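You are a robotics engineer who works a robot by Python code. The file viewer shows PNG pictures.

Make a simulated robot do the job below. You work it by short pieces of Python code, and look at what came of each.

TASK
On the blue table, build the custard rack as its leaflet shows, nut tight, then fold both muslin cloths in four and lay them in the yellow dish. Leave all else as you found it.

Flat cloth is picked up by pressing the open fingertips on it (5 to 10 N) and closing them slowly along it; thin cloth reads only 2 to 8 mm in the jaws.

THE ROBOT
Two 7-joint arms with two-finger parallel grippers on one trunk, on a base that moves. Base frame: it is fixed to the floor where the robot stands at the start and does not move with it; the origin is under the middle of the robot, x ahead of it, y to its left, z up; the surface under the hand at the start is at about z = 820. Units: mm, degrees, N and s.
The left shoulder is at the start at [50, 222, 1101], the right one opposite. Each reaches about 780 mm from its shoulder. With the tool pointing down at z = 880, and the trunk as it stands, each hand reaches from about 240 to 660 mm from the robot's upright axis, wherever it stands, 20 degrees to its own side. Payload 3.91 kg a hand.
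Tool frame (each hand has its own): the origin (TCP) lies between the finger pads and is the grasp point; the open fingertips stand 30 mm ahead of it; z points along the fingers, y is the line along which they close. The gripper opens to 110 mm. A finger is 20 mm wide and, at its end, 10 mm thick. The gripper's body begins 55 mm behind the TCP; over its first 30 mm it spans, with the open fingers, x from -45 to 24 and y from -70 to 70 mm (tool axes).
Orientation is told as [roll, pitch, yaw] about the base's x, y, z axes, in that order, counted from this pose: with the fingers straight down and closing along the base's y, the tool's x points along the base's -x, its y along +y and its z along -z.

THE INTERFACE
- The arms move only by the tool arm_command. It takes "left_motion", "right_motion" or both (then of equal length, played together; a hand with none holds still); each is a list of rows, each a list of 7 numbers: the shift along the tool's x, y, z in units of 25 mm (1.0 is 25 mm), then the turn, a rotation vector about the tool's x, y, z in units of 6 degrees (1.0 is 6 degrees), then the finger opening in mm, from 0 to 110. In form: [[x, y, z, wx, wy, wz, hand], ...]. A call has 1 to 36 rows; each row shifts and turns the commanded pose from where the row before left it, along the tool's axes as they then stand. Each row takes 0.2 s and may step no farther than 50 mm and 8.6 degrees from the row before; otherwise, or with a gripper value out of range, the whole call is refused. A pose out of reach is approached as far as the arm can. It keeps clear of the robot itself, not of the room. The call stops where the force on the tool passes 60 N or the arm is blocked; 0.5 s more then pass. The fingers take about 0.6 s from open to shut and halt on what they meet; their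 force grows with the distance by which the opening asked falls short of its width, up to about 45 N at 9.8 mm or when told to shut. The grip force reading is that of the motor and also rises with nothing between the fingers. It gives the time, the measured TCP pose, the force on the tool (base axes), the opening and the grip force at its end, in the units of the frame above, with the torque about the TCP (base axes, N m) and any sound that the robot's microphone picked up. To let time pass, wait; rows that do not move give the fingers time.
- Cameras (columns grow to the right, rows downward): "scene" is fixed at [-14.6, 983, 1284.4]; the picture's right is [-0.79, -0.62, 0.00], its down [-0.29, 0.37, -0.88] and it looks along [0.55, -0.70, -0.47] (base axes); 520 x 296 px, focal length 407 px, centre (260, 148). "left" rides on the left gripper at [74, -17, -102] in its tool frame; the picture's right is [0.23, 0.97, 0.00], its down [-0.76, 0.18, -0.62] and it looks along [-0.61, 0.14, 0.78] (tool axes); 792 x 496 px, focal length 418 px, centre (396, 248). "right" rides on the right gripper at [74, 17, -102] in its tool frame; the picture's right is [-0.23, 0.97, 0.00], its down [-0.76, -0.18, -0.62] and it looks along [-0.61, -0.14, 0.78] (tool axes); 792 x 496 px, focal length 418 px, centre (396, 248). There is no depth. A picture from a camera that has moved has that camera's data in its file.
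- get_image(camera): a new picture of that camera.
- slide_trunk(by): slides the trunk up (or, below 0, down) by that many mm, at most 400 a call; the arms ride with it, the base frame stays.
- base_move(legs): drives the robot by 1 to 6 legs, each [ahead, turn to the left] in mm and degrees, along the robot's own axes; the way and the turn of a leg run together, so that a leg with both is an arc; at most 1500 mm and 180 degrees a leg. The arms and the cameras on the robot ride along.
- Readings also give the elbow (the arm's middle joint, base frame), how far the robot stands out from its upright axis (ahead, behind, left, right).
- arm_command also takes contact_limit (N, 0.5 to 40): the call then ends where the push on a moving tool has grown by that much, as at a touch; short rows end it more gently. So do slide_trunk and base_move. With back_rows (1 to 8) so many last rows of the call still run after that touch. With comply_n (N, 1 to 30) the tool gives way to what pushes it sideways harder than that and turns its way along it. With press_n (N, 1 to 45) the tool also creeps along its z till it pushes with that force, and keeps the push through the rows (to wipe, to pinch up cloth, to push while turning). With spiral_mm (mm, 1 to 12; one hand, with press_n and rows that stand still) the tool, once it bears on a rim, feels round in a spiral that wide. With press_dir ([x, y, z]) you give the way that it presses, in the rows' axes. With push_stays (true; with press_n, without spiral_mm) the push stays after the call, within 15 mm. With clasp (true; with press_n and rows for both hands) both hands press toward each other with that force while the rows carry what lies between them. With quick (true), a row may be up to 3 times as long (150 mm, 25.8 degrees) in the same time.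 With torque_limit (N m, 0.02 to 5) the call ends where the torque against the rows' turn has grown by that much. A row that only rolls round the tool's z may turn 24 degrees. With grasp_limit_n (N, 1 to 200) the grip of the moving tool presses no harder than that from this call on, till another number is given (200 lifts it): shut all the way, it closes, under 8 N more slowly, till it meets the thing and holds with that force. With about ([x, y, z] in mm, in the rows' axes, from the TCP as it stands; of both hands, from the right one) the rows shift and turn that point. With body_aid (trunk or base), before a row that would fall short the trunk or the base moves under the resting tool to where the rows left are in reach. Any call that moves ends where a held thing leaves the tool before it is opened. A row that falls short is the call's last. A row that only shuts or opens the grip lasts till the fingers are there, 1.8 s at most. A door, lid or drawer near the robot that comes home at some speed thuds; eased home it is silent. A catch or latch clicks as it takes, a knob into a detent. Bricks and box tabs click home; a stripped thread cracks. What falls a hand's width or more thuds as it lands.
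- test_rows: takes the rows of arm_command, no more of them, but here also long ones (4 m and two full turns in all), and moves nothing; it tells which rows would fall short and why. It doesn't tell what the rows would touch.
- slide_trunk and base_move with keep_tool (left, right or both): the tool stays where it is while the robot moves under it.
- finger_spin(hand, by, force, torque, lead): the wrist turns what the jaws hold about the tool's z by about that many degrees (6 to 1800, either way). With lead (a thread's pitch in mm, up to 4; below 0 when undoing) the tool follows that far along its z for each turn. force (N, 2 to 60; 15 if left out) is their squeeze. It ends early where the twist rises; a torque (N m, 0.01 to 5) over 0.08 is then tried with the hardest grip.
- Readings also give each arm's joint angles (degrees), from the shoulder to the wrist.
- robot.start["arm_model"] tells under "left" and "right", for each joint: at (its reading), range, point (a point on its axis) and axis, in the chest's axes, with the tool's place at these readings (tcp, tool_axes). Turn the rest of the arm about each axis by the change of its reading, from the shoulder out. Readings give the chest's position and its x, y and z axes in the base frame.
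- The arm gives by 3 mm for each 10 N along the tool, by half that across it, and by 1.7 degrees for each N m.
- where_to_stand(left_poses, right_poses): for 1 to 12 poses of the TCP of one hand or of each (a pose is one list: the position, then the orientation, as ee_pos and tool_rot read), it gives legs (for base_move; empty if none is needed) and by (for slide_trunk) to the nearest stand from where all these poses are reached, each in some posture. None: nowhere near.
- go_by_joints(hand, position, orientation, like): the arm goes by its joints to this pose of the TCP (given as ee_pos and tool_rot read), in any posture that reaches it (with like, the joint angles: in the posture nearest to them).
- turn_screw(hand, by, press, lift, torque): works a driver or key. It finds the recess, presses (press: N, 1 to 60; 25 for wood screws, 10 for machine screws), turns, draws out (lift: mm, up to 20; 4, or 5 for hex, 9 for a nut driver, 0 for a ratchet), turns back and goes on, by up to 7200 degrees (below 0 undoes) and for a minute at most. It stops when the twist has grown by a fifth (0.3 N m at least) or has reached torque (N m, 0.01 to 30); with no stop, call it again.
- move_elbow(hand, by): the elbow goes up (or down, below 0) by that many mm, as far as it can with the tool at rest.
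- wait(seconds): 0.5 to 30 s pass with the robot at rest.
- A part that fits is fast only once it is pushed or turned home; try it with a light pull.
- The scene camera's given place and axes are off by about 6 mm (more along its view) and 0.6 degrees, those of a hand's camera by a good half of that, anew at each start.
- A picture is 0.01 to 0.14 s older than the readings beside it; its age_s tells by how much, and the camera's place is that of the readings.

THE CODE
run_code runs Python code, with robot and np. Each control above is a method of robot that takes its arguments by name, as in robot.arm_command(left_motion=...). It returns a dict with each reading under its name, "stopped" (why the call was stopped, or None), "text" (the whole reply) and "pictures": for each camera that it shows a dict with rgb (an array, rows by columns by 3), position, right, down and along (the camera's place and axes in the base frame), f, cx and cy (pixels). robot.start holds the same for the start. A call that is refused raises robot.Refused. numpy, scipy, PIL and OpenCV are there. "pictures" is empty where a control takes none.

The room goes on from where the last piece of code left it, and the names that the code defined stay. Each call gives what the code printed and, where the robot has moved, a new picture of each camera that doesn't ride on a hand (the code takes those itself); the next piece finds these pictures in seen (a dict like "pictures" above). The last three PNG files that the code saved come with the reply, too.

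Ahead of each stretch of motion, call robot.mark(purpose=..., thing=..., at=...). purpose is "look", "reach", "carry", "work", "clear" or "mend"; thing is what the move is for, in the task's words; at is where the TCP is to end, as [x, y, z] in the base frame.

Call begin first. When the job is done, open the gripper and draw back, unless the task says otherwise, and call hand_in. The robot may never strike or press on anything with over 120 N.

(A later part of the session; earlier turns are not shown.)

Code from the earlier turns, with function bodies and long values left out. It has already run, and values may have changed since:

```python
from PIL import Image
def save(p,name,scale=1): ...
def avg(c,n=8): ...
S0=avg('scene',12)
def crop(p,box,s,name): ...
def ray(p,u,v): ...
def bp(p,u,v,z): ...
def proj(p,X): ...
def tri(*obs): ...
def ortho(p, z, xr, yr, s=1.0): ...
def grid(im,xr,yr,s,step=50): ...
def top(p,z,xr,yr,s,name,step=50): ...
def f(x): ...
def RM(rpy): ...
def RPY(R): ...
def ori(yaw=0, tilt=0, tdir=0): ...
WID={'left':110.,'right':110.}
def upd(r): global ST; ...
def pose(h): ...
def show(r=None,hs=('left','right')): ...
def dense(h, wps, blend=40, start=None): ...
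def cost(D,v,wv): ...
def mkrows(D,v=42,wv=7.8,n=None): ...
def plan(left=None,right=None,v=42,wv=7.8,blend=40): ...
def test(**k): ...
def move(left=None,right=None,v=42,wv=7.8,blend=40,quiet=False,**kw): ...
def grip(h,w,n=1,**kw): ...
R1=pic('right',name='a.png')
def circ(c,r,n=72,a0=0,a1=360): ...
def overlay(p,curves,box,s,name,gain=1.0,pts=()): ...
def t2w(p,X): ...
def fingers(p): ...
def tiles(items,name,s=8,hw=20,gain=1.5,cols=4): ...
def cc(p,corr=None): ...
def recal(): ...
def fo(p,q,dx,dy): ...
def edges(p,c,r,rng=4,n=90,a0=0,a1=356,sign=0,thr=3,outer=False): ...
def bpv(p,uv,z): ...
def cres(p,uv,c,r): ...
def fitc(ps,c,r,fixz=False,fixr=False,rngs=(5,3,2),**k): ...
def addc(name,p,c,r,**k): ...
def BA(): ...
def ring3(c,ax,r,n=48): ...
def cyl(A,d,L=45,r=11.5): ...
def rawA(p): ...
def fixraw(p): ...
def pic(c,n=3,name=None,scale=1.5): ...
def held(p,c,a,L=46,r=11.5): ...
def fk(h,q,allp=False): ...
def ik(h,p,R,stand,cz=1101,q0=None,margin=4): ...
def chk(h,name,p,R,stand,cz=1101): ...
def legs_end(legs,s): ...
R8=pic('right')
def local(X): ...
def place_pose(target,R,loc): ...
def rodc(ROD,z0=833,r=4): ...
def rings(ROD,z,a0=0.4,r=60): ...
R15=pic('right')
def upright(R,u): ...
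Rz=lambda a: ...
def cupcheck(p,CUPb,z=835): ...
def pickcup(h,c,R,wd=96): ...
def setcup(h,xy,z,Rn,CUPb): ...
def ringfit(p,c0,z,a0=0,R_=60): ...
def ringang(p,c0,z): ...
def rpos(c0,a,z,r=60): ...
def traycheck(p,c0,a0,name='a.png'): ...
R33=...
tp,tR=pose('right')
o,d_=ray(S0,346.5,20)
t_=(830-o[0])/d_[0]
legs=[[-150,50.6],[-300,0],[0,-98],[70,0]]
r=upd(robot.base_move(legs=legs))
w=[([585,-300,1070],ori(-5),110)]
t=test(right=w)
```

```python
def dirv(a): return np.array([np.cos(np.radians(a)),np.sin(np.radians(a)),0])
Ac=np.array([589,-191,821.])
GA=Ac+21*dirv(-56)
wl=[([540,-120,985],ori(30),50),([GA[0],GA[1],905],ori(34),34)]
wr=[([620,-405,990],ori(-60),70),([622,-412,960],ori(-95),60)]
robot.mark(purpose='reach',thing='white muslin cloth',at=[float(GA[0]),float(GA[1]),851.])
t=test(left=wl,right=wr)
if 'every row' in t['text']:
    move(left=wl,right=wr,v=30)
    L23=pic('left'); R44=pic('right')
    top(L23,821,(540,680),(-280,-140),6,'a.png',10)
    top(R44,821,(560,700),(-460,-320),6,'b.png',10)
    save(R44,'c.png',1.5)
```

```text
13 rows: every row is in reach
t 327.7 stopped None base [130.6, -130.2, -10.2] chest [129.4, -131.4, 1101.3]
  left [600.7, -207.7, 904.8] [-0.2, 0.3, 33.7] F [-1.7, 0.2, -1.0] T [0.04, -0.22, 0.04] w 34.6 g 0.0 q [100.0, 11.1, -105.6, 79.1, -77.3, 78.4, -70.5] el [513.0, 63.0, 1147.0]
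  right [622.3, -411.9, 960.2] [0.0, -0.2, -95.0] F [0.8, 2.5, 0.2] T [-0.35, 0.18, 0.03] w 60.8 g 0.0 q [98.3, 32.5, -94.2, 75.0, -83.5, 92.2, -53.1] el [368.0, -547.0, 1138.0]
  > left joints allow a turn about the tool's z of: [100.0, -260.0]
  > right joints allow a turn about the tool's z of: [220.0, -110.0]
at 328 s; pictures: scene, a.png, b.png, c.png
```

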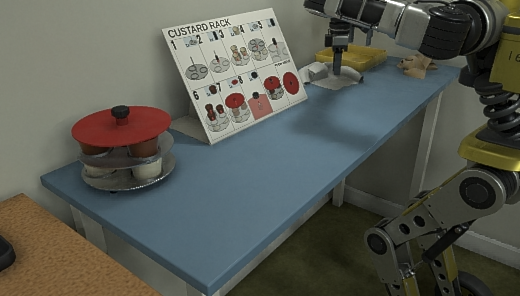

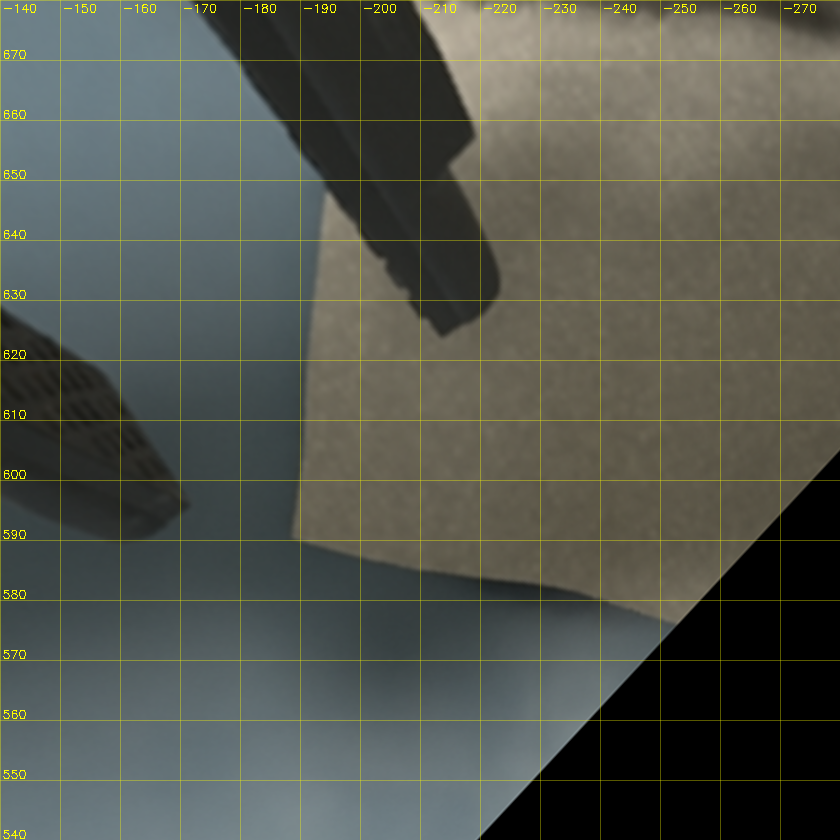

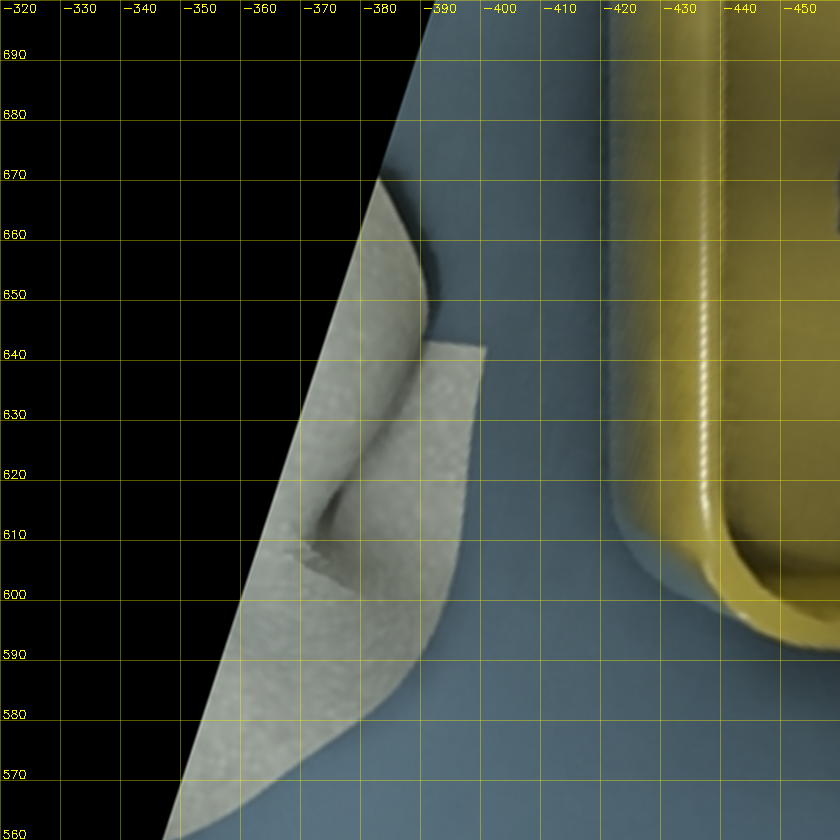

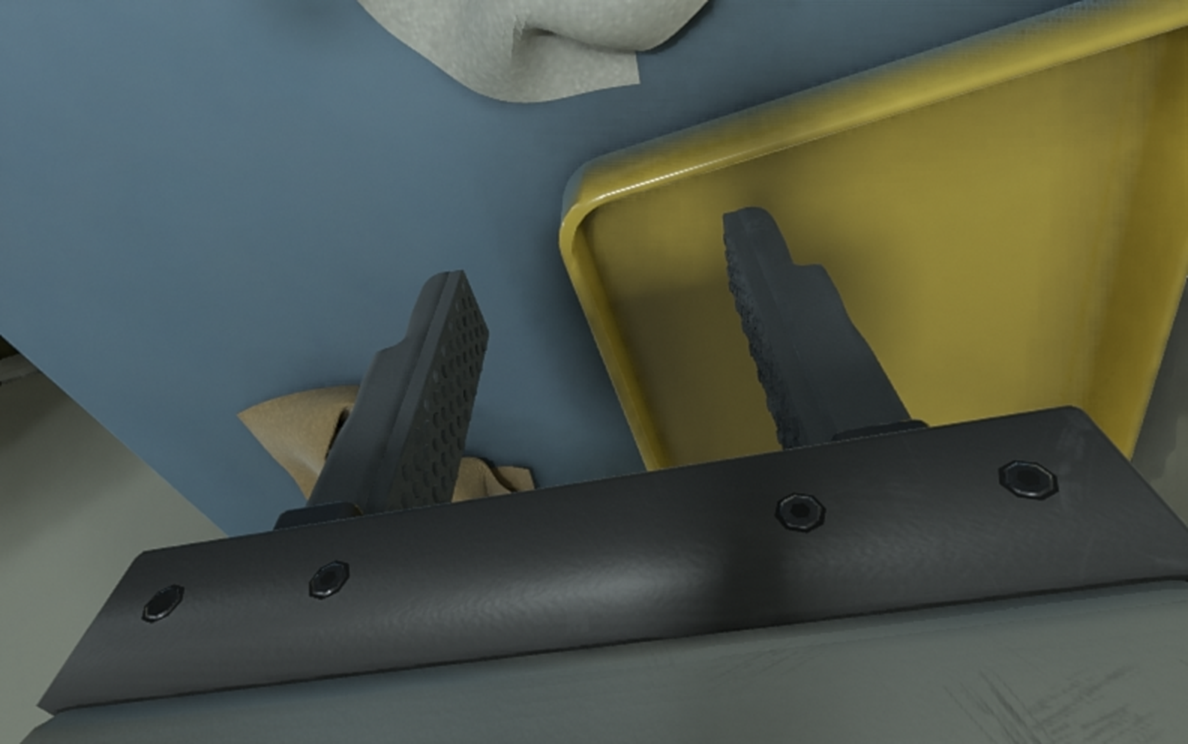

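```python
def touch(hs,zs=846.):
    # hs: {hand:(xy,R)}; go down to light touch
    move(**{h:[([xy[0],xy[1],868],R)] for h,(xy,R) in hs.items()},v=16,quiet=True)
    return move(**{h:[([xy[0],xy[1],zs],R)] for h,(xy,R) in hs.items()},v=4,contact_limit=5)
def pinch(hs,press=7,step=4):
    w0=max(WID[h] for h in hs); n=int(np.ceil(w0/step))
    m={h+'_motion':[[0,0,0,0,0,0,float(WID[h])]]*2+[[0,0,0,0,0,0,float(WID[h]*(1-(i+1)/n))] for i in range(n)]+[[0,0,0,0,0,0,0]] for h in hs}
    r=upd(robot.arm_command(**m,press_n=press,grasp_limit_n=200))
    for h in hs: WID[h]=0
    show(r,hs); return r
Ac=np.array([590.3,-189,821.]); GA=Ac+25*dirv(-54)
touch({'left':(GA,ori(36))})
L24=pic('left',name='a.png')
pinch(['left'])
L25=pic('left',name='b.png')
```

```text
t 330.6 stopped stopped in row 7 (left hand): the force on the tool changed by as much as was asked; the commanded pose now lies on the row's line, as far along as the tool got base [130.6, -130.2, -10.2] chest [129.3, -131.5, 1102.5]
  left [604.9, -209.0, 851.4] [0.2, -0.1, 36.1] F [-0.9, 1.1, 0.1] T [-0.14, -0.17, 0.07] w 30.5 g 0.0 q [95.1, 9.1, -109.6, 76.2, -80.3, 73.3, -68.8] el [515.0, 53.0, 1122.0]
  > left joints allow a turn about the tool's z of: [100.0, -250.0]
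  > stopped in row 7 (left hand): the force on the tool changed by as much as was asked; the commanded pose now lies on the row's line, as far along as the tool got
t 344.5 stopped None base [130.6, -130.2, -10.2] chest [129.0, -131.4, 1102.6]
  left [604.9, -209.5, 851.2] [-0.3, -0.4, 36.2] F [-1.4, 1.3, 7.2] T [-0.16, -0.08, 0.08] w 1.9 g 44.8 q [95.0, 9.2, -109.6, 76.5, -80.9, 73.0, -68.3] el [515.0, 53.0, 1122.0]
  > left joints allow a turn about the tool's z of: [100.0, -250.0]
at 345 s; pictures: scene, a.png, b.png
```

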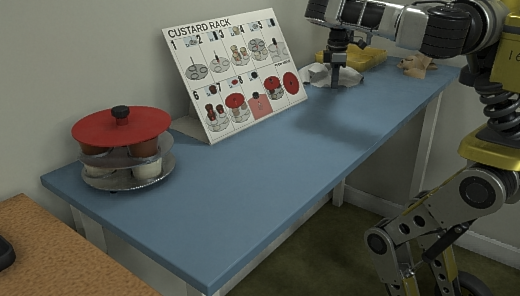

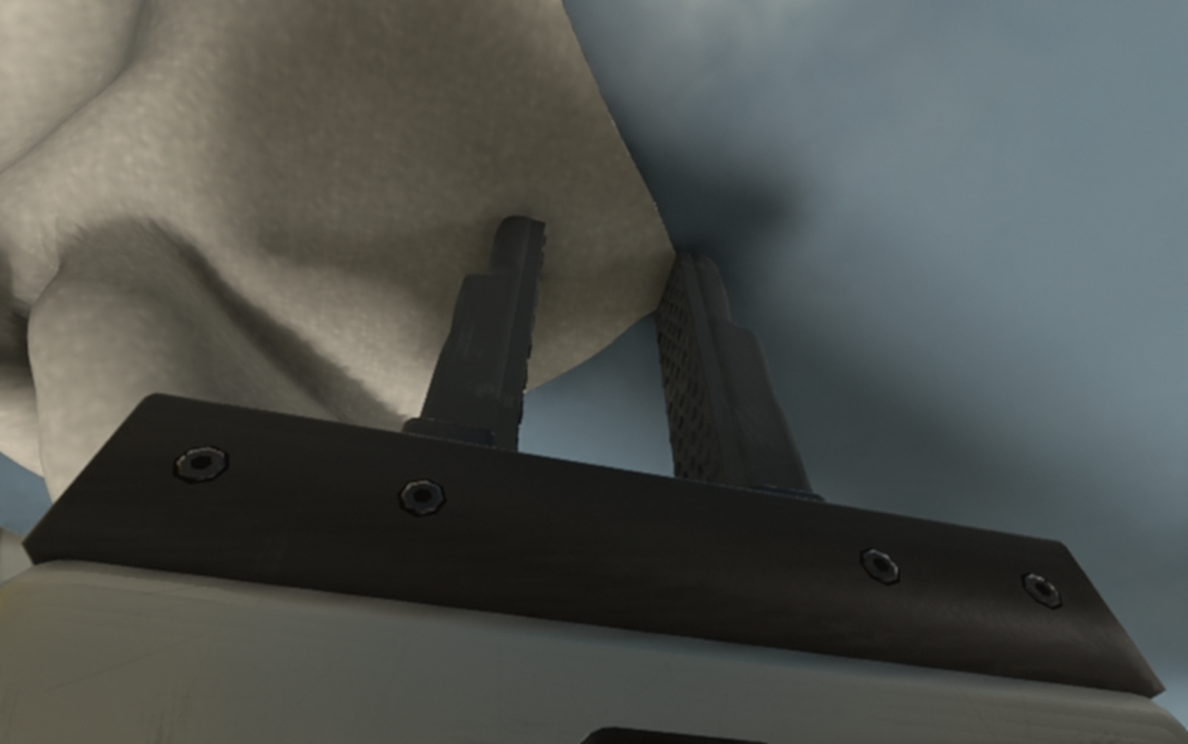

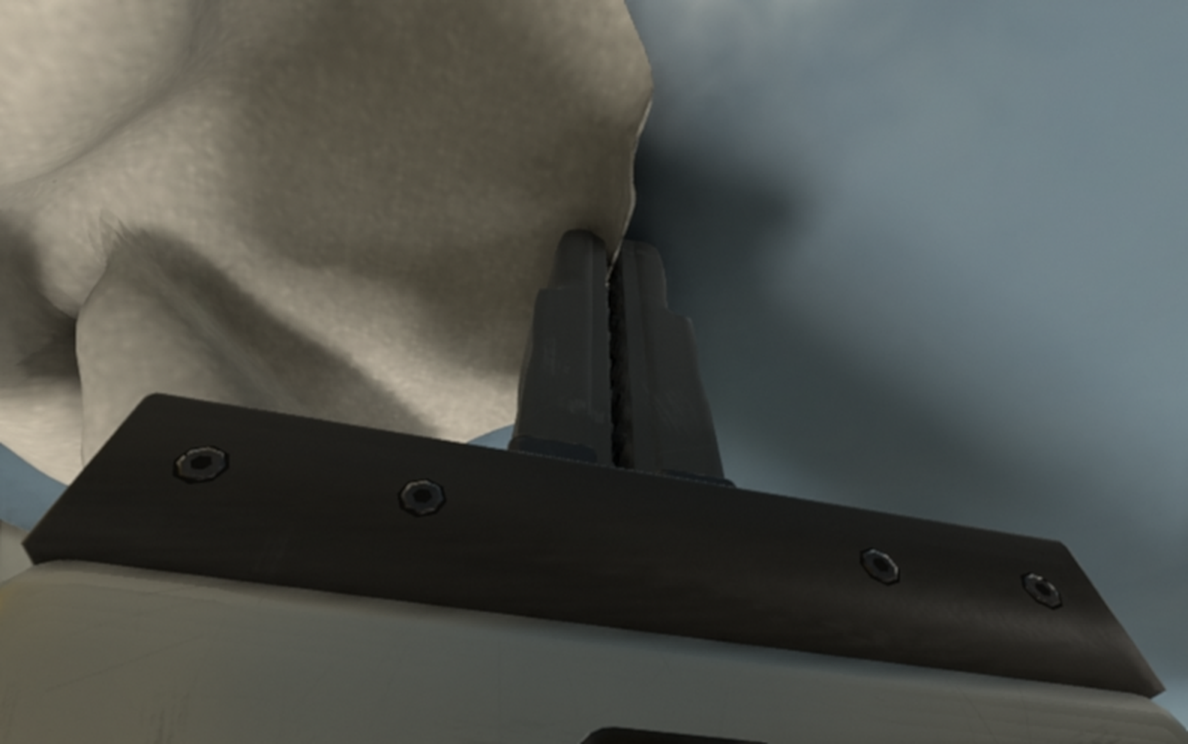

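```python
Bc=np.array([642,-401,821.]); GB=Bc+24*dirv(160)
robot.mark(purpose='reach',thing='white muslin cloth',at=[float(GB[0]),float(GB[1]),851.])
tp,tR=pose('left')
wl=[(tp+[0,3,25],None),([590,-165,900],ori(30))]
wr=[([GB[0],GB[1],905],ori(-110),32)]
t=test(left=wl,right=wr)
if 'every row' in t['text']:
    move(left=wl,right=wr,v=18)
    L26=pic('left',name='a.png'); R45=pic('right',name='c.png')
    top(R45,821,(560,700),(-460,-320),6,'b.png',10)
```

```text
4 rows: every row is in reach
t 346.2 stopped None base [130.6, -130.2, -10.2] chest [129.4, -131.4, 1102.6]
  left [589.3, -164.5, 896.4] [0.3, 0.0, 29.8] F [-3.8, 0.8, -1.9] T [-0.02, -0.44, 0.22] w 1.9 g 44.8 q [100.8, 19.1, -107.5, 89.4, -79.3, 76.7, -72.3] el [512.0, 105.0, 1150.0]
  right [619.9, -392.5, 904.5] [0.1, -0.3, -110.1] F [0.0, 0.6, 1.0] T [-0.17, 0.04, 0.08] w 33.8 g 0.0 q [93.0, 31.1, -96.4, 77.1, -86.7, 86.1, -34.6] el [374.0, -541.0, 1114.0]
  > left joints allow a turn about the tool's z of: [100.0, -260.0]
  > right joints allow a turn about the tool's z of: [210.0, -130.0]
at 346 s; pictures: scene, a.png, c.png, b.png
```

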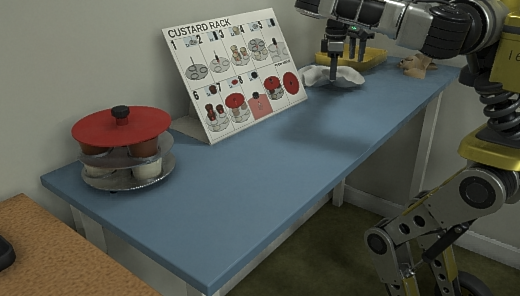

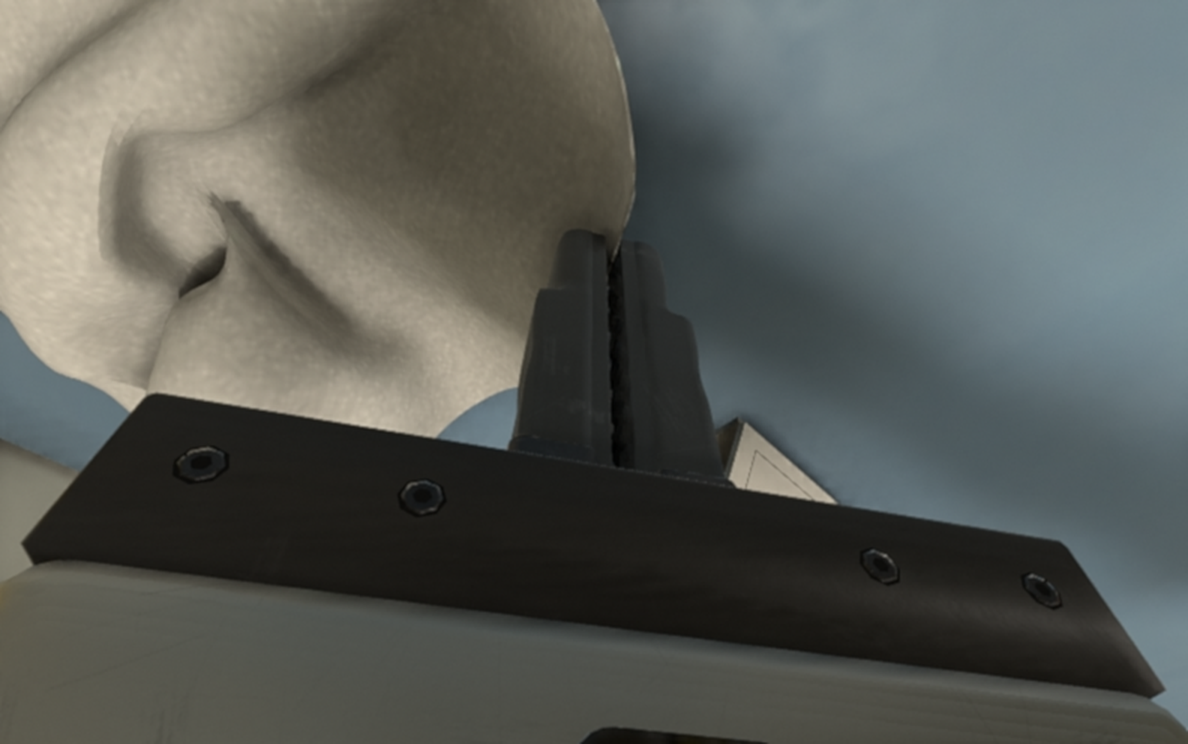

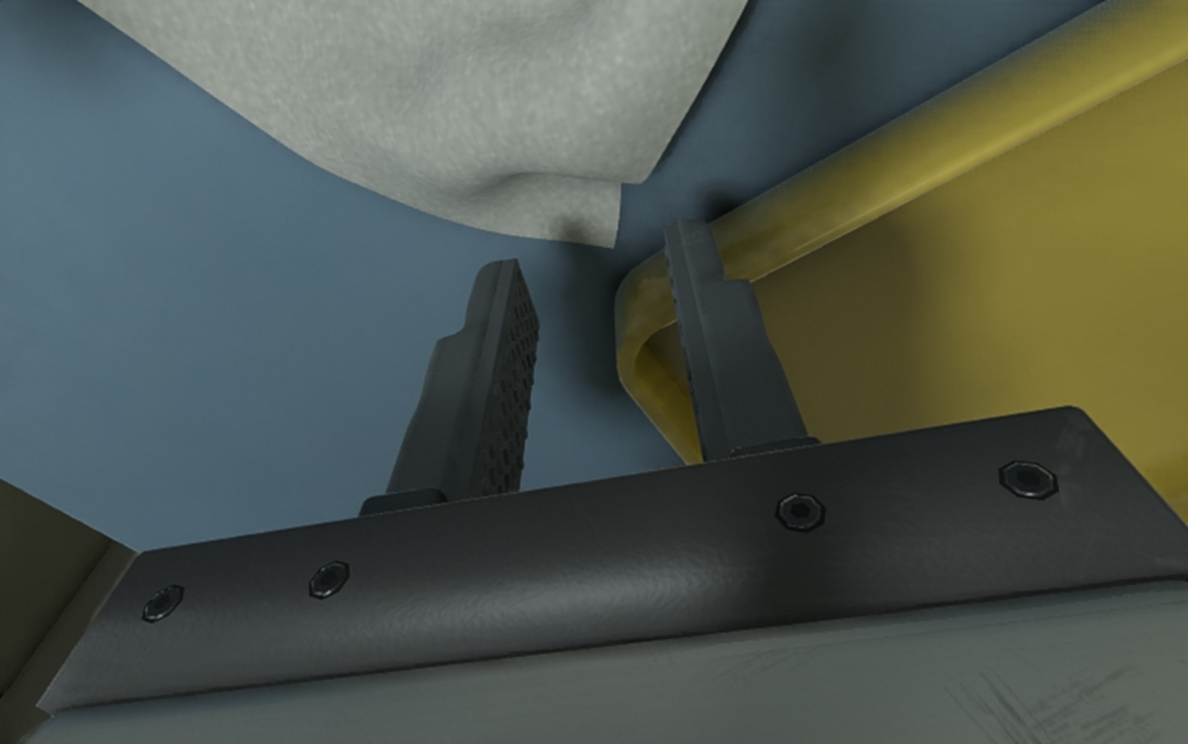

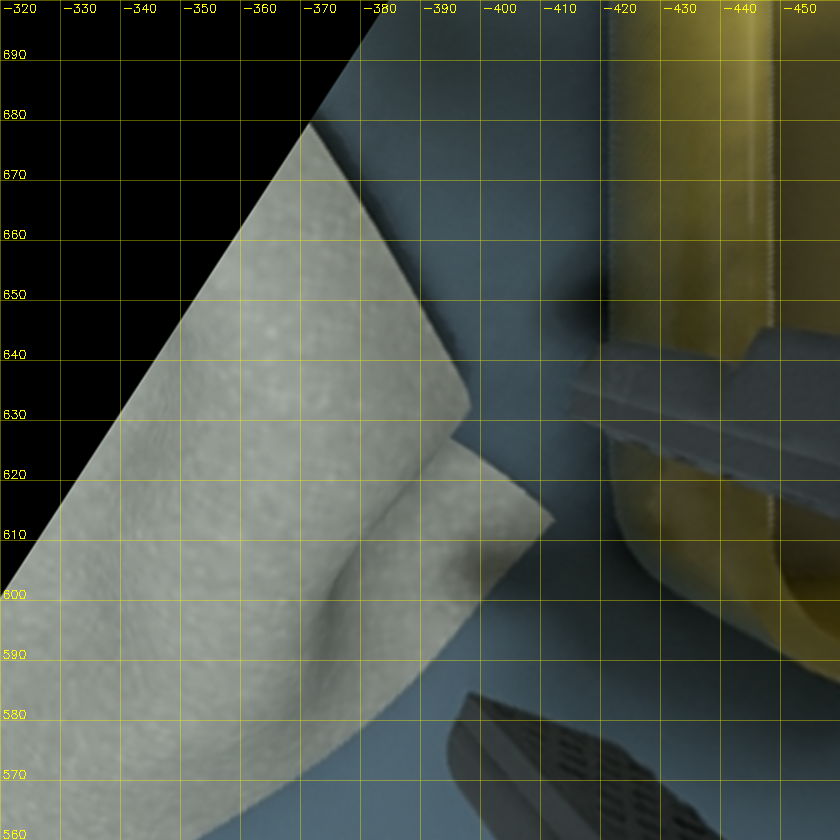

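```python
wl=[([535,-85,885],ori(30))]
wr=[([575,-345,935],ori(-140),34)]
t=test(left=wl,right=wr)
if 'every row' in t['text']:
    move(left=wl,right=wr,v=14)
    L27=pic('left',name='a.png'); R46=pic('right',name='c.png')
    top(R46,821,(490,690),(-440,-240),5,'b.png',10)
```

```text
6 rows: every row is in reach
t 348.5 stopped None base [130.6, -130.2, -10.2] chest [129.4, -131.5, 1103.0]
  left [534.8, -85.2, 884.8] [0.2, 0.5, 29.9] F [-1.6, 1.2, -2.0] T [-0.07, -0.23, 0.16] w 1.9 g 44.8 q [103.8, 35.5, -111.7, 112.6, -84.1, 73.2, -65.6] el [491.0, 188.0, 1156.0]
  right [574.2, -345.2, 935.9] [-0.3, 0.1, -139.8] F [0.6, 0.5, -1.2] T [0.06, 0.23, -0.04] w 33.8 g 0.2 q [96.6, 32.7, -94.9, 91.6, -84.3, 88.4, 8.1] el [368.0, -548.0, 1131.0]
  > left joints allow a turn about the tool's z of: [100.0, -250.0]
  > right joints allow a turn about the tool's z of: [160.0, -180.0]
at 349 s; pictures: scene, a.png, c.png, b.png
```

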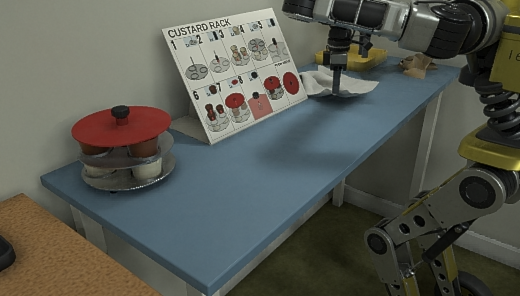

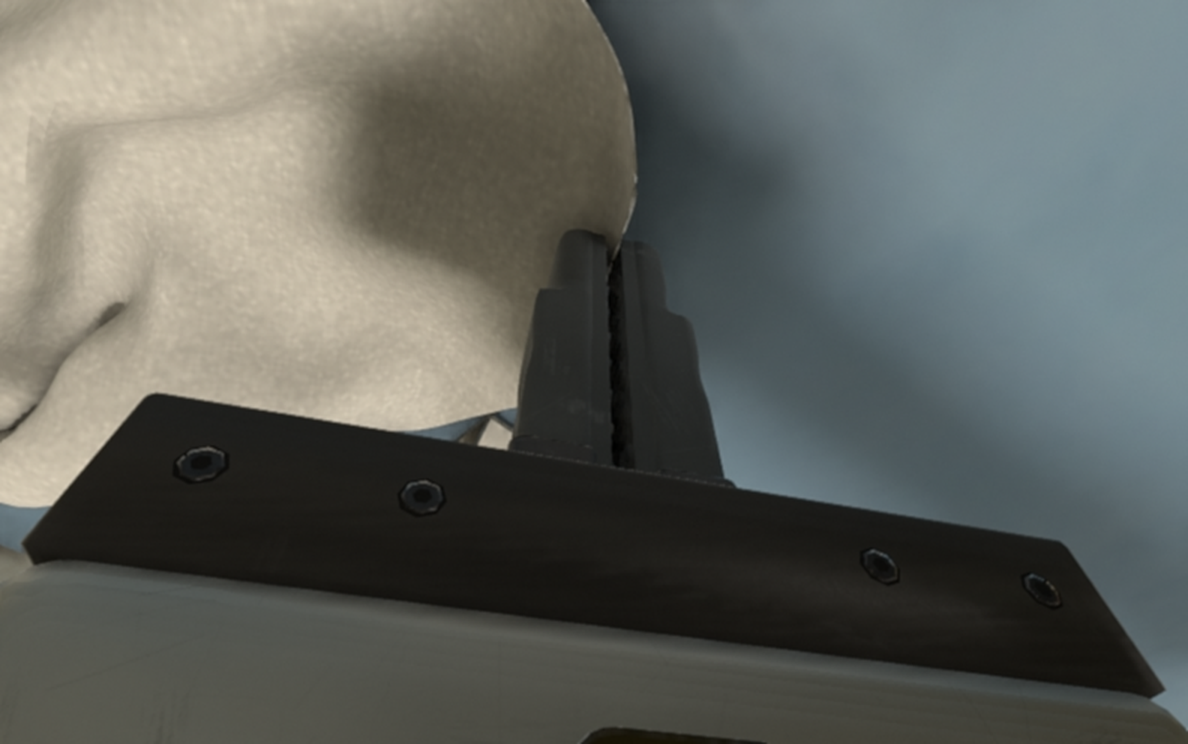

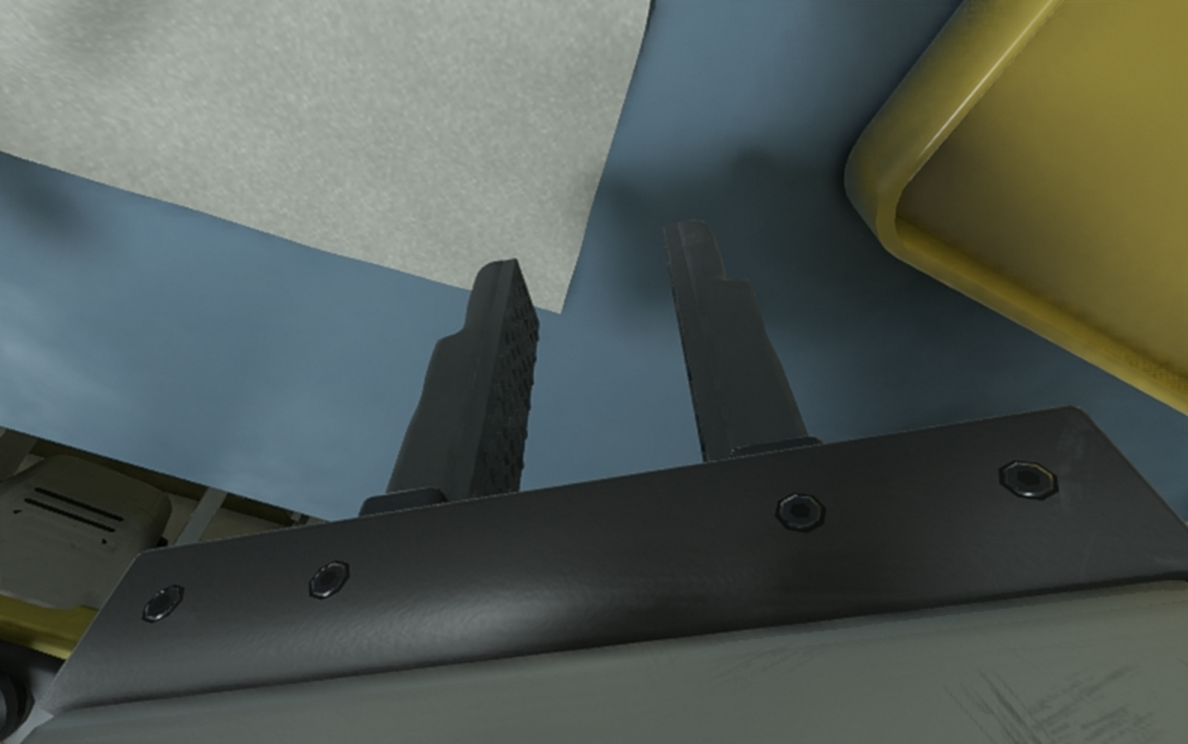

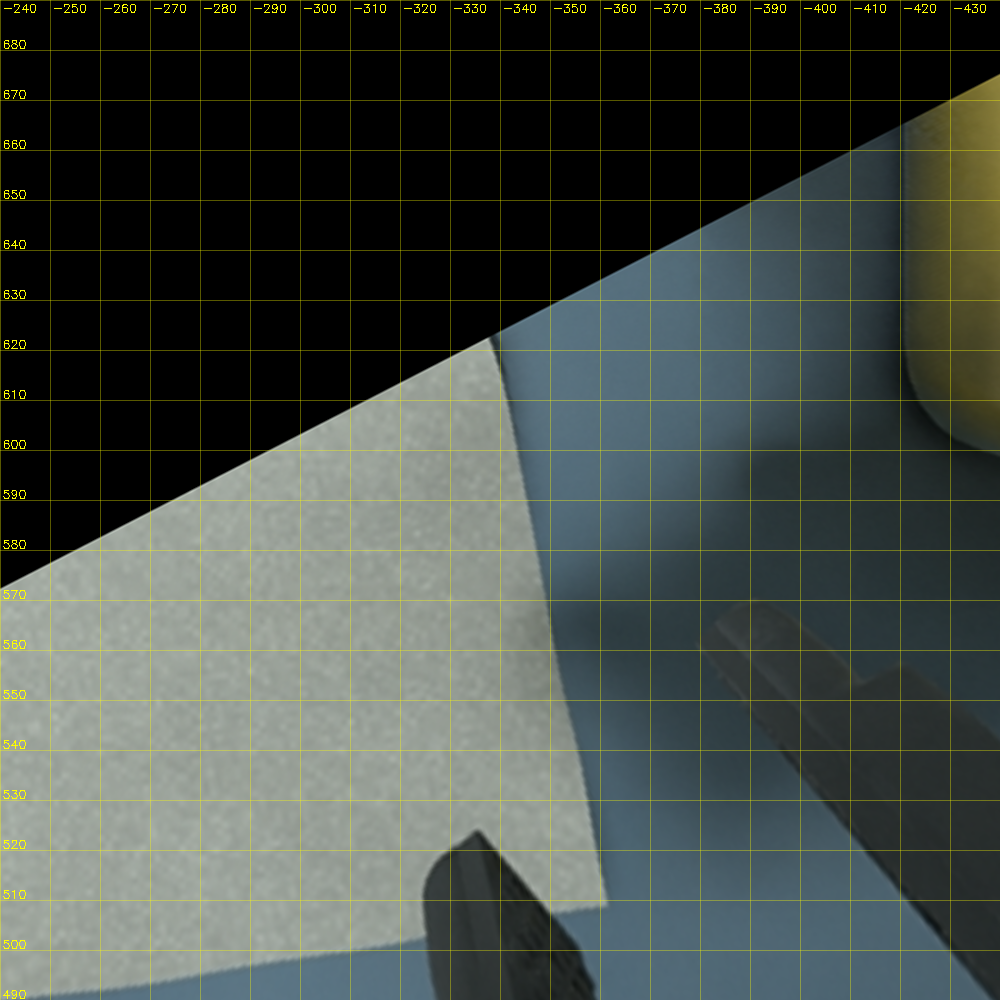

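```python
Bc=np.array([509,-361,821.]); GB=Bc+24*dirv(55)
robot.mark(purpose='reach',thing='white muslin cloth',at=[float(GB[0]),float(GB[1]),851.])
move(right=[([GB[0],GB[1],890],ori(-35),32)],v=25)
R47=pic('right',name='c.png',scale=1)
touch({'right':(GB,ori(-35))})
R48=pic('right',name='a.png',scale=1)
pinch(['right'],step=8)
R49=pic('right',name='b.png',scale=1)
```

```text
t 352.0 stopped None base [130.6, -130.2, -10.2] chest [129.4, -131.5, 1103.4]
  right [523.5, -341.7, 888.9] [0.1, -0.2, -34.8] F [0.1, 1.3, 1.0] T [-0.06, -0.01, 0.23] w 33.8 g 0.2 q [91.7, 38.5, -96.8, 105.7, -90.4, 84.0, -88.4] el [349.0, -570.0, 1108.0]
  > right joints allow a turn about the tool's z of: [260.0, -80.0]
t 354.9 stopped stopped in row 7 (right hand): the force on the tool changed by as much as was asked; the commanded pose now lies on the row's line, as far along as the tool got base [130.6, -130.2, -10.2] chest [129.3, -131.5, 1103.2]
  right [523.3, -341.0, 851.2] [0.0, 0.1, -35.4] F [-0.7, 1.0, 1.6] T [-0.17, 0.03, 0.1] w 30.5 g 0.1 q [87.6, 37.8, -98.8, 104.4, -94.3, 80.6, -87.9] el [351.0, -568.0, 1090.0]
  > right joints allow a turn about the tool's z of: [260.0, -80.0]
  > stopped in row 7 (right hand): the force on the tool changed by as much as was asked; the commanded pose now lies on the row's line, as far along as the tool got
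t 361.9 stopped None base [130.6, -130.2, -10.2] chest [129.1, -131.3, 1103.3]
  right [523.8, -340.6, 851.2] [0.2, 0.2, -35.4] F [0.0, 1.9, 7.0] T [-0.23, -0.01, -0.02] w 0.0 g 9.3 q [87.5, 37.8, -98.7, 104.2, -94.2, 80.4, -88.1] el [351.0, -568.0, 1089.0]
  > right joints allow a turn about the tool's z of: [260.0, -80.0]
at 362 s; pictures: scene, c.png, a.png, b.png
```

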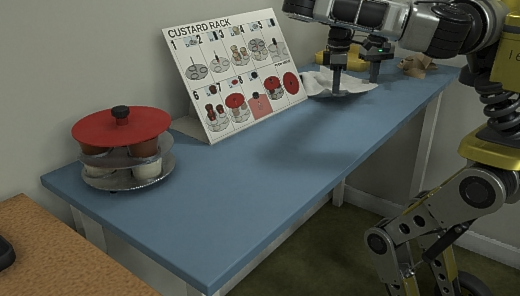

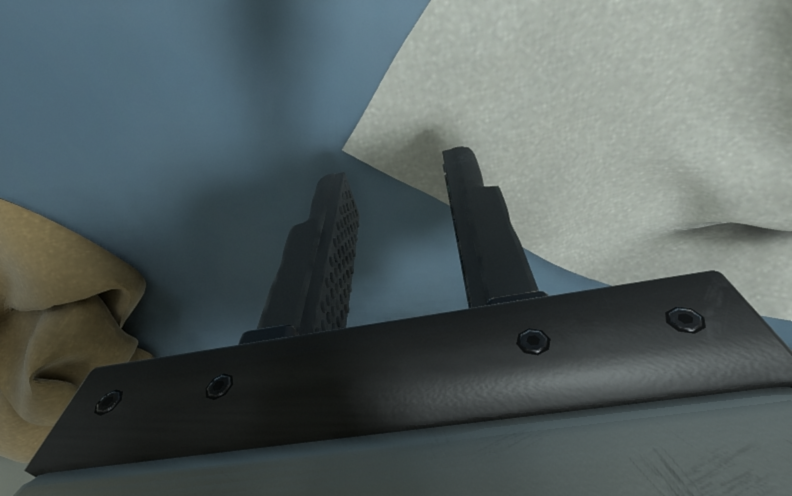

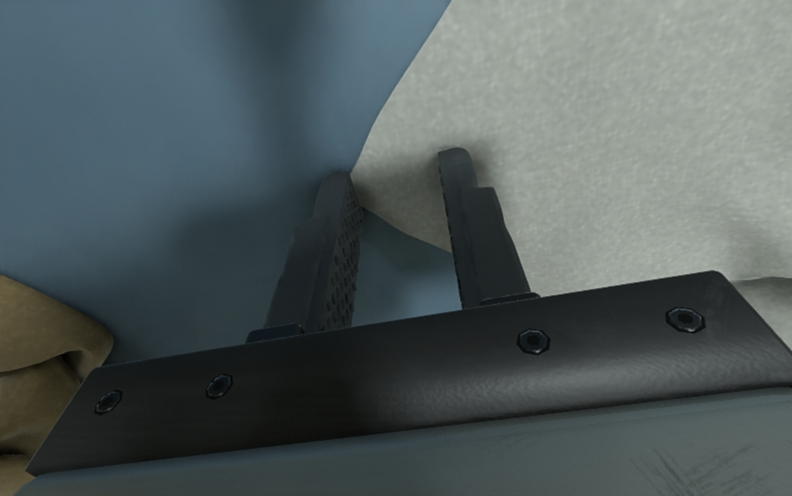

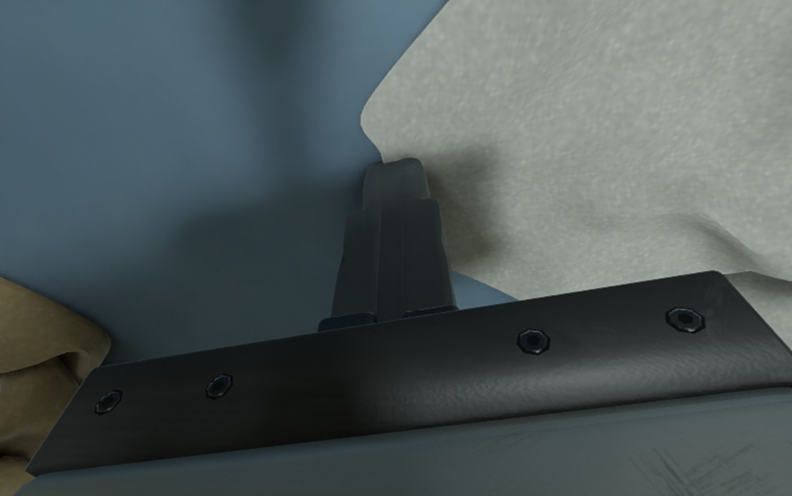

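```python
robot.mark(purpose='mend',thing='white muslin cloth',at=[float(GB[0]),float(GB[1]),851.])
tp,tR=pose('right')
move(right=[(tp+[0,0,12],None,0),(tp+[0,0,35],None,44)],v=14)
R50=pic('right',name='a.png')
top(R50,821,(470,610),(-400,-260),6,'b.png',10)
```

```text
t 363.0 stopped None base [130.6, -130.2, -10.2] chest [129.3, -131.5, 1103.3]
  right [522.9, -341.0, 883.1] [-0.1, 0.3, -35.3] F [-0.6, 1.1, -0.7] T [-0.1, -0.02, 0.1] w 44.3 g 0.1 q [90.6, 38.3, -96.5, 105.3, -90.8, 84.1, -88.0] el [350.0, -569.0, 1104.0]
  > right joints allow a turn about the tool's z of: [260.0, -80.0]
at 363 s; pictures: scene, a.png, b.png
```

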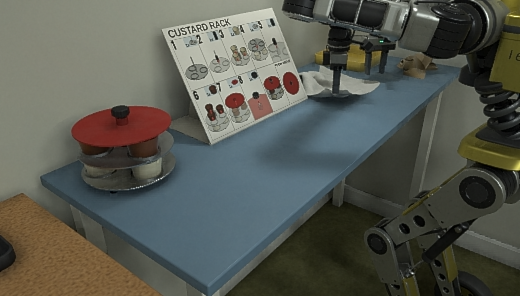

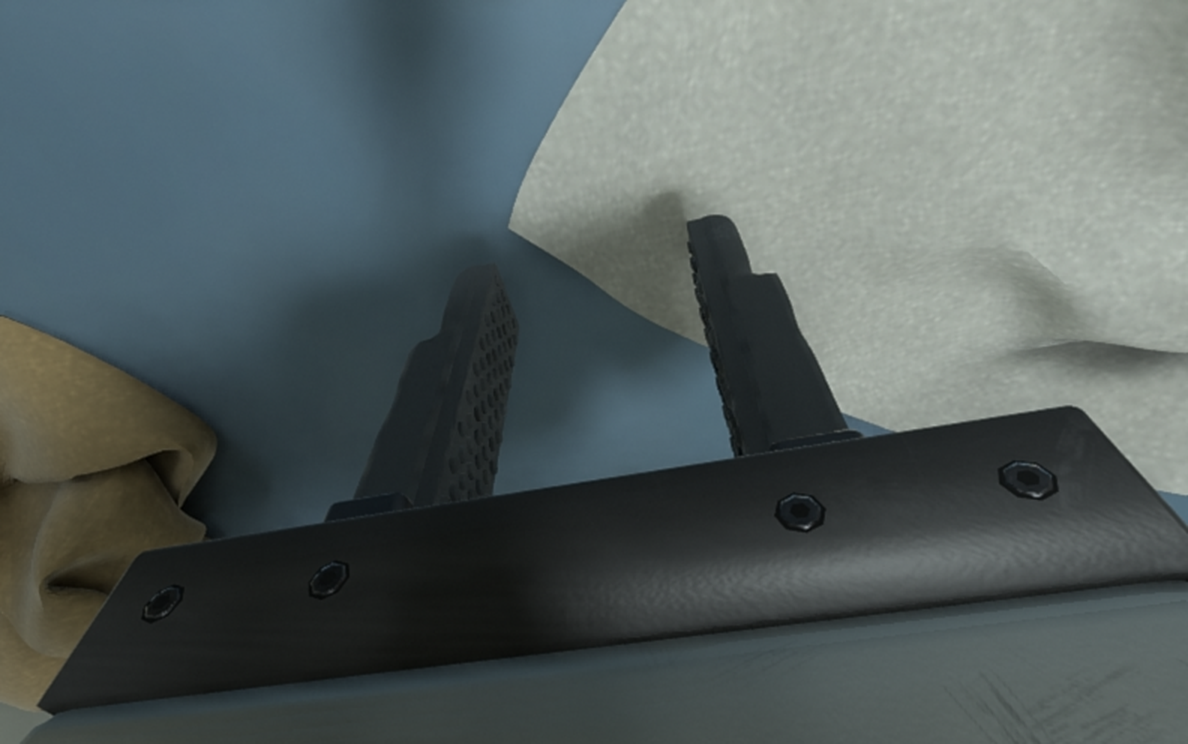

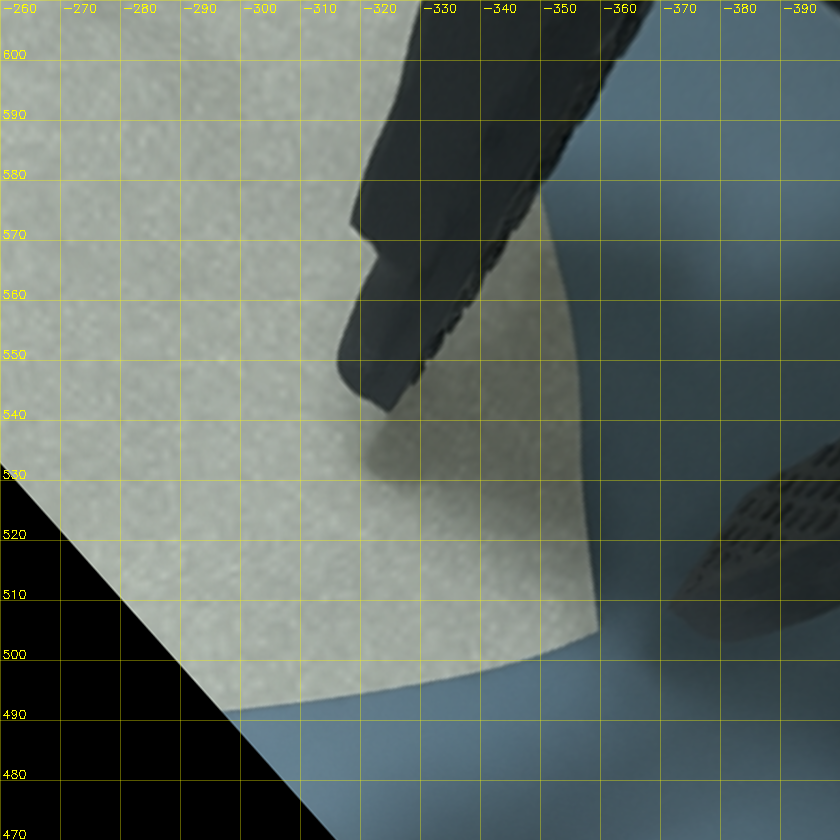

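```python
def pinch(hs,press=7,step=3.2):
    w0=max(WID[h] for h in hs); n=int(np.ceil(w0/step))
    m={h+'_motion':[[0,0,0.004,0,0,0,float(WID[h])]]*3+[[0,0,0.004,0,0,0,float(WID[h]*(1-(i+1)/n))] for i in range(n)]+[[0,0,0,0,0,0,0]] for h in hs}
    r=upd(robot.arm_command(**m,press_n=press,grasp_limit_n=200))
    for h in hs: WID[h]=0
    show(r,hs); return r
def touch(hs,zs=846.,w=None):
    move(**{h:[([xy[0],xy[1],864],R,w)] for h,(xy,R) in hs.items()},v=14,quiet=True)
    return move(**{h:[([xy[0],xy[1],zs],R)] for h,(xy,R) in hs.items()},v=4,contact_limit=5)
Bc=np.array([505,-360,821.]); GB=Bc+36*dirv(54)
touch({'right':(GB,ori(-36))},w=54)
R51=pic('right',name='a.png',scale=1)
pinch(['right'])
R52=pic('right',name='b.png',scale=1.5)
```

```text
t 365.6 stopped stopped in row 6 (right hand): the force on the tool changed by as much as was asked; the commanded pose now lies on the row's line, as far along as the tool got base [130.6, -130.2, -10.2] chest [129.3, -131.5, 1103.2]
  right [526.2, -331.1, 851.3] [0.2, 0.1, -35.9] F [0.3, 0.2, 1.5] T [0.05, 0.23, 0.25] w 54.3 g 0.1 q [87.1, 36.1, -98.1, 103.6, -94.5, 80.8, -86.5] el [357.0, -561.0, 1088.0]
  > right joints allow a turn about the tool's z of: [260.0, -80.0]
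  > stopped in row 6 (right hand): the force on the tool changed by as much as was asked; the commanded pose now lies on the row's line, as far along as the tool got
t 380.0 stopped None base [130.6, -130.2, -10.2] chest [129.1, -131.3, 1103.3]
  right [527.1, -330.7, 851.1] [0.4, -0.2, -36.3] F [0.0, 0.2, 5.6] T [-0.01, -0.03, 0.04] w 1.9 g 44.3 q [86.8, 36.1, -97.8, 103.7, -95.1, 80.8, -85.9] el [357.0, -561.0, 1087.0]
  > right joints allow a turn about the tool's z of: [260.0, -80.0]
at 380 s; pictures: scene, a.png, b.png
```

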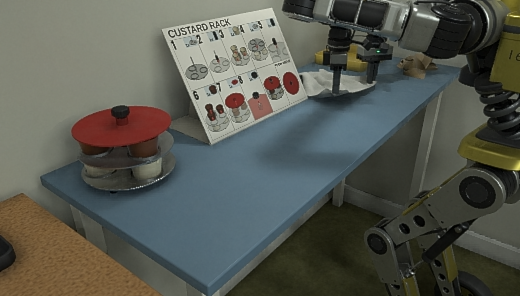

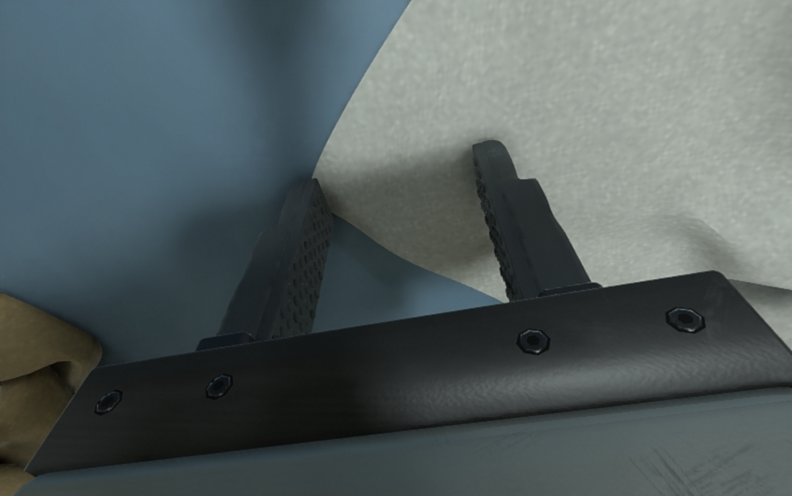

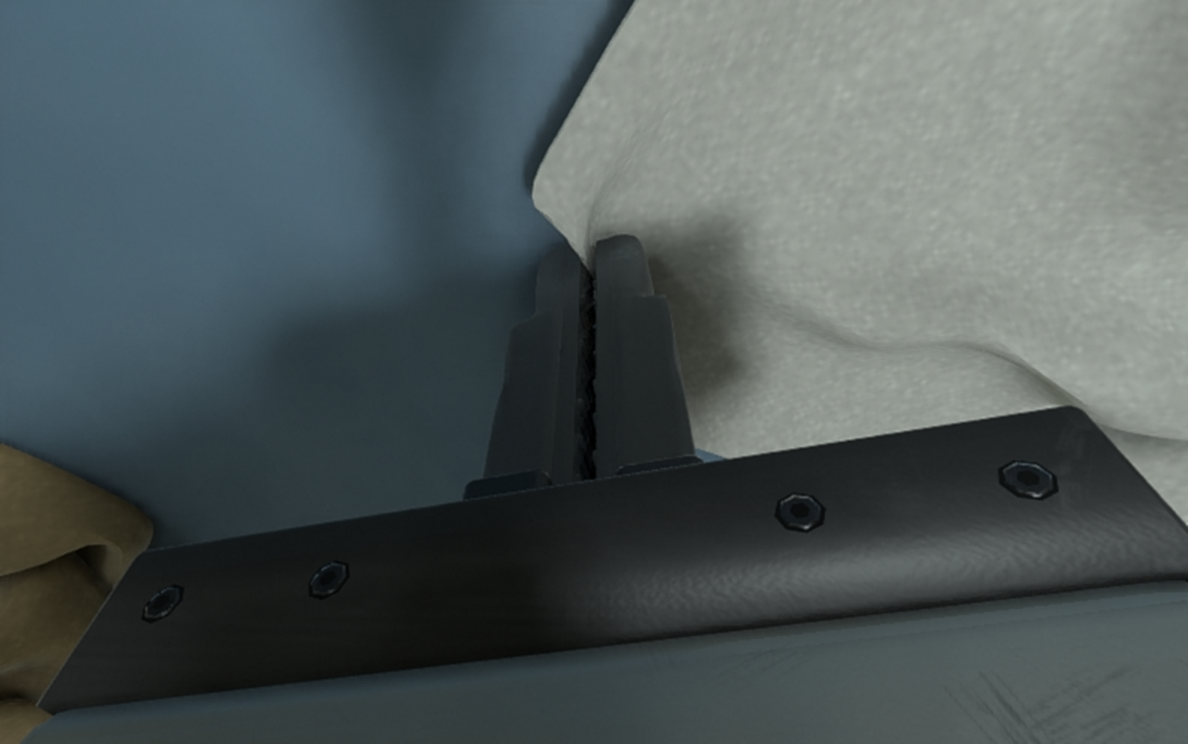

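```python
def orit(yaw,tilt,tdir=0): return ori(yaw,tilt,tdir)
for tl in (0,25,45):
    wl=[([540,-95,960],ori(32)),([520,-90,1200],ori(35,tl,0))]
    wr=[([535,-338,960],ori(-36)),([520,-334,1200],ori(-35,tl,0))]
    print(tl); test(left=wl,right=wr,v=30)
```

```text
0
13 rows: every row is in reach
25
13 rows: every row is in reach
45
13 rows: every row is in reach
at 380 s; pictures: scene
```

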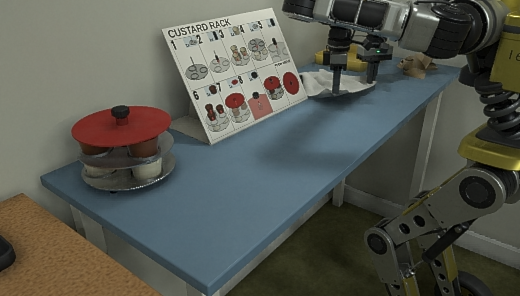

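```python
robot.mark(purpose='work',thing='white muslin cloth',at=[520.,-212.,1190.])
wl=[([540,-92,960],ori(32)),([520,-90,1190],ori(38))]
wr=[([535,-336,960],ori(-36)),([520,-334,1190],ori(-40))]
move(left=wl,right=wr,v=26)
L28=pic('left',name='a.png',scale=1.3); R53=pic('right',name='b.png',scale=1.3)
S15=pic('scene',6); crop(S15,(280,0,430,120),8,'c.png')
```

```text
t 383.7 stopped None base [130.6, -130.2, -10.2] chest [129.3, -131.5, 1103.2]
  left [519.3, -90.4, 1190.4] [0.0, -0.3, 37.9] F [-1.7, 0.8, -1.4] T [-0.03, -0.2, 0.15] w 1.9 g 45.4 q [133.8, 29.4, -94.8, 90.1, -51.3, 106.2, -66.9] el [434.0, 169.0, 1288.0]
  right [520.4, -334.7, 1186.6] [-0.1, 0.3, -39.9] F [0.3, 0.4, -0.8] T [-0.1, 0.26, 0.07] w 1.9 g 45.1 q [132.3, 28.0, -99.2, 81.1, -54.2, 106.5, -95.1] el [316.0, -516.0, 1284.0]
  > left joints allow a turn about the tool's z of: [110.0, -270.0]
  > right joints allow a turn about the tool's z of: [290.0, -80.0]
at 386 s; pictures: scene, a.png, b.png, c.png
```

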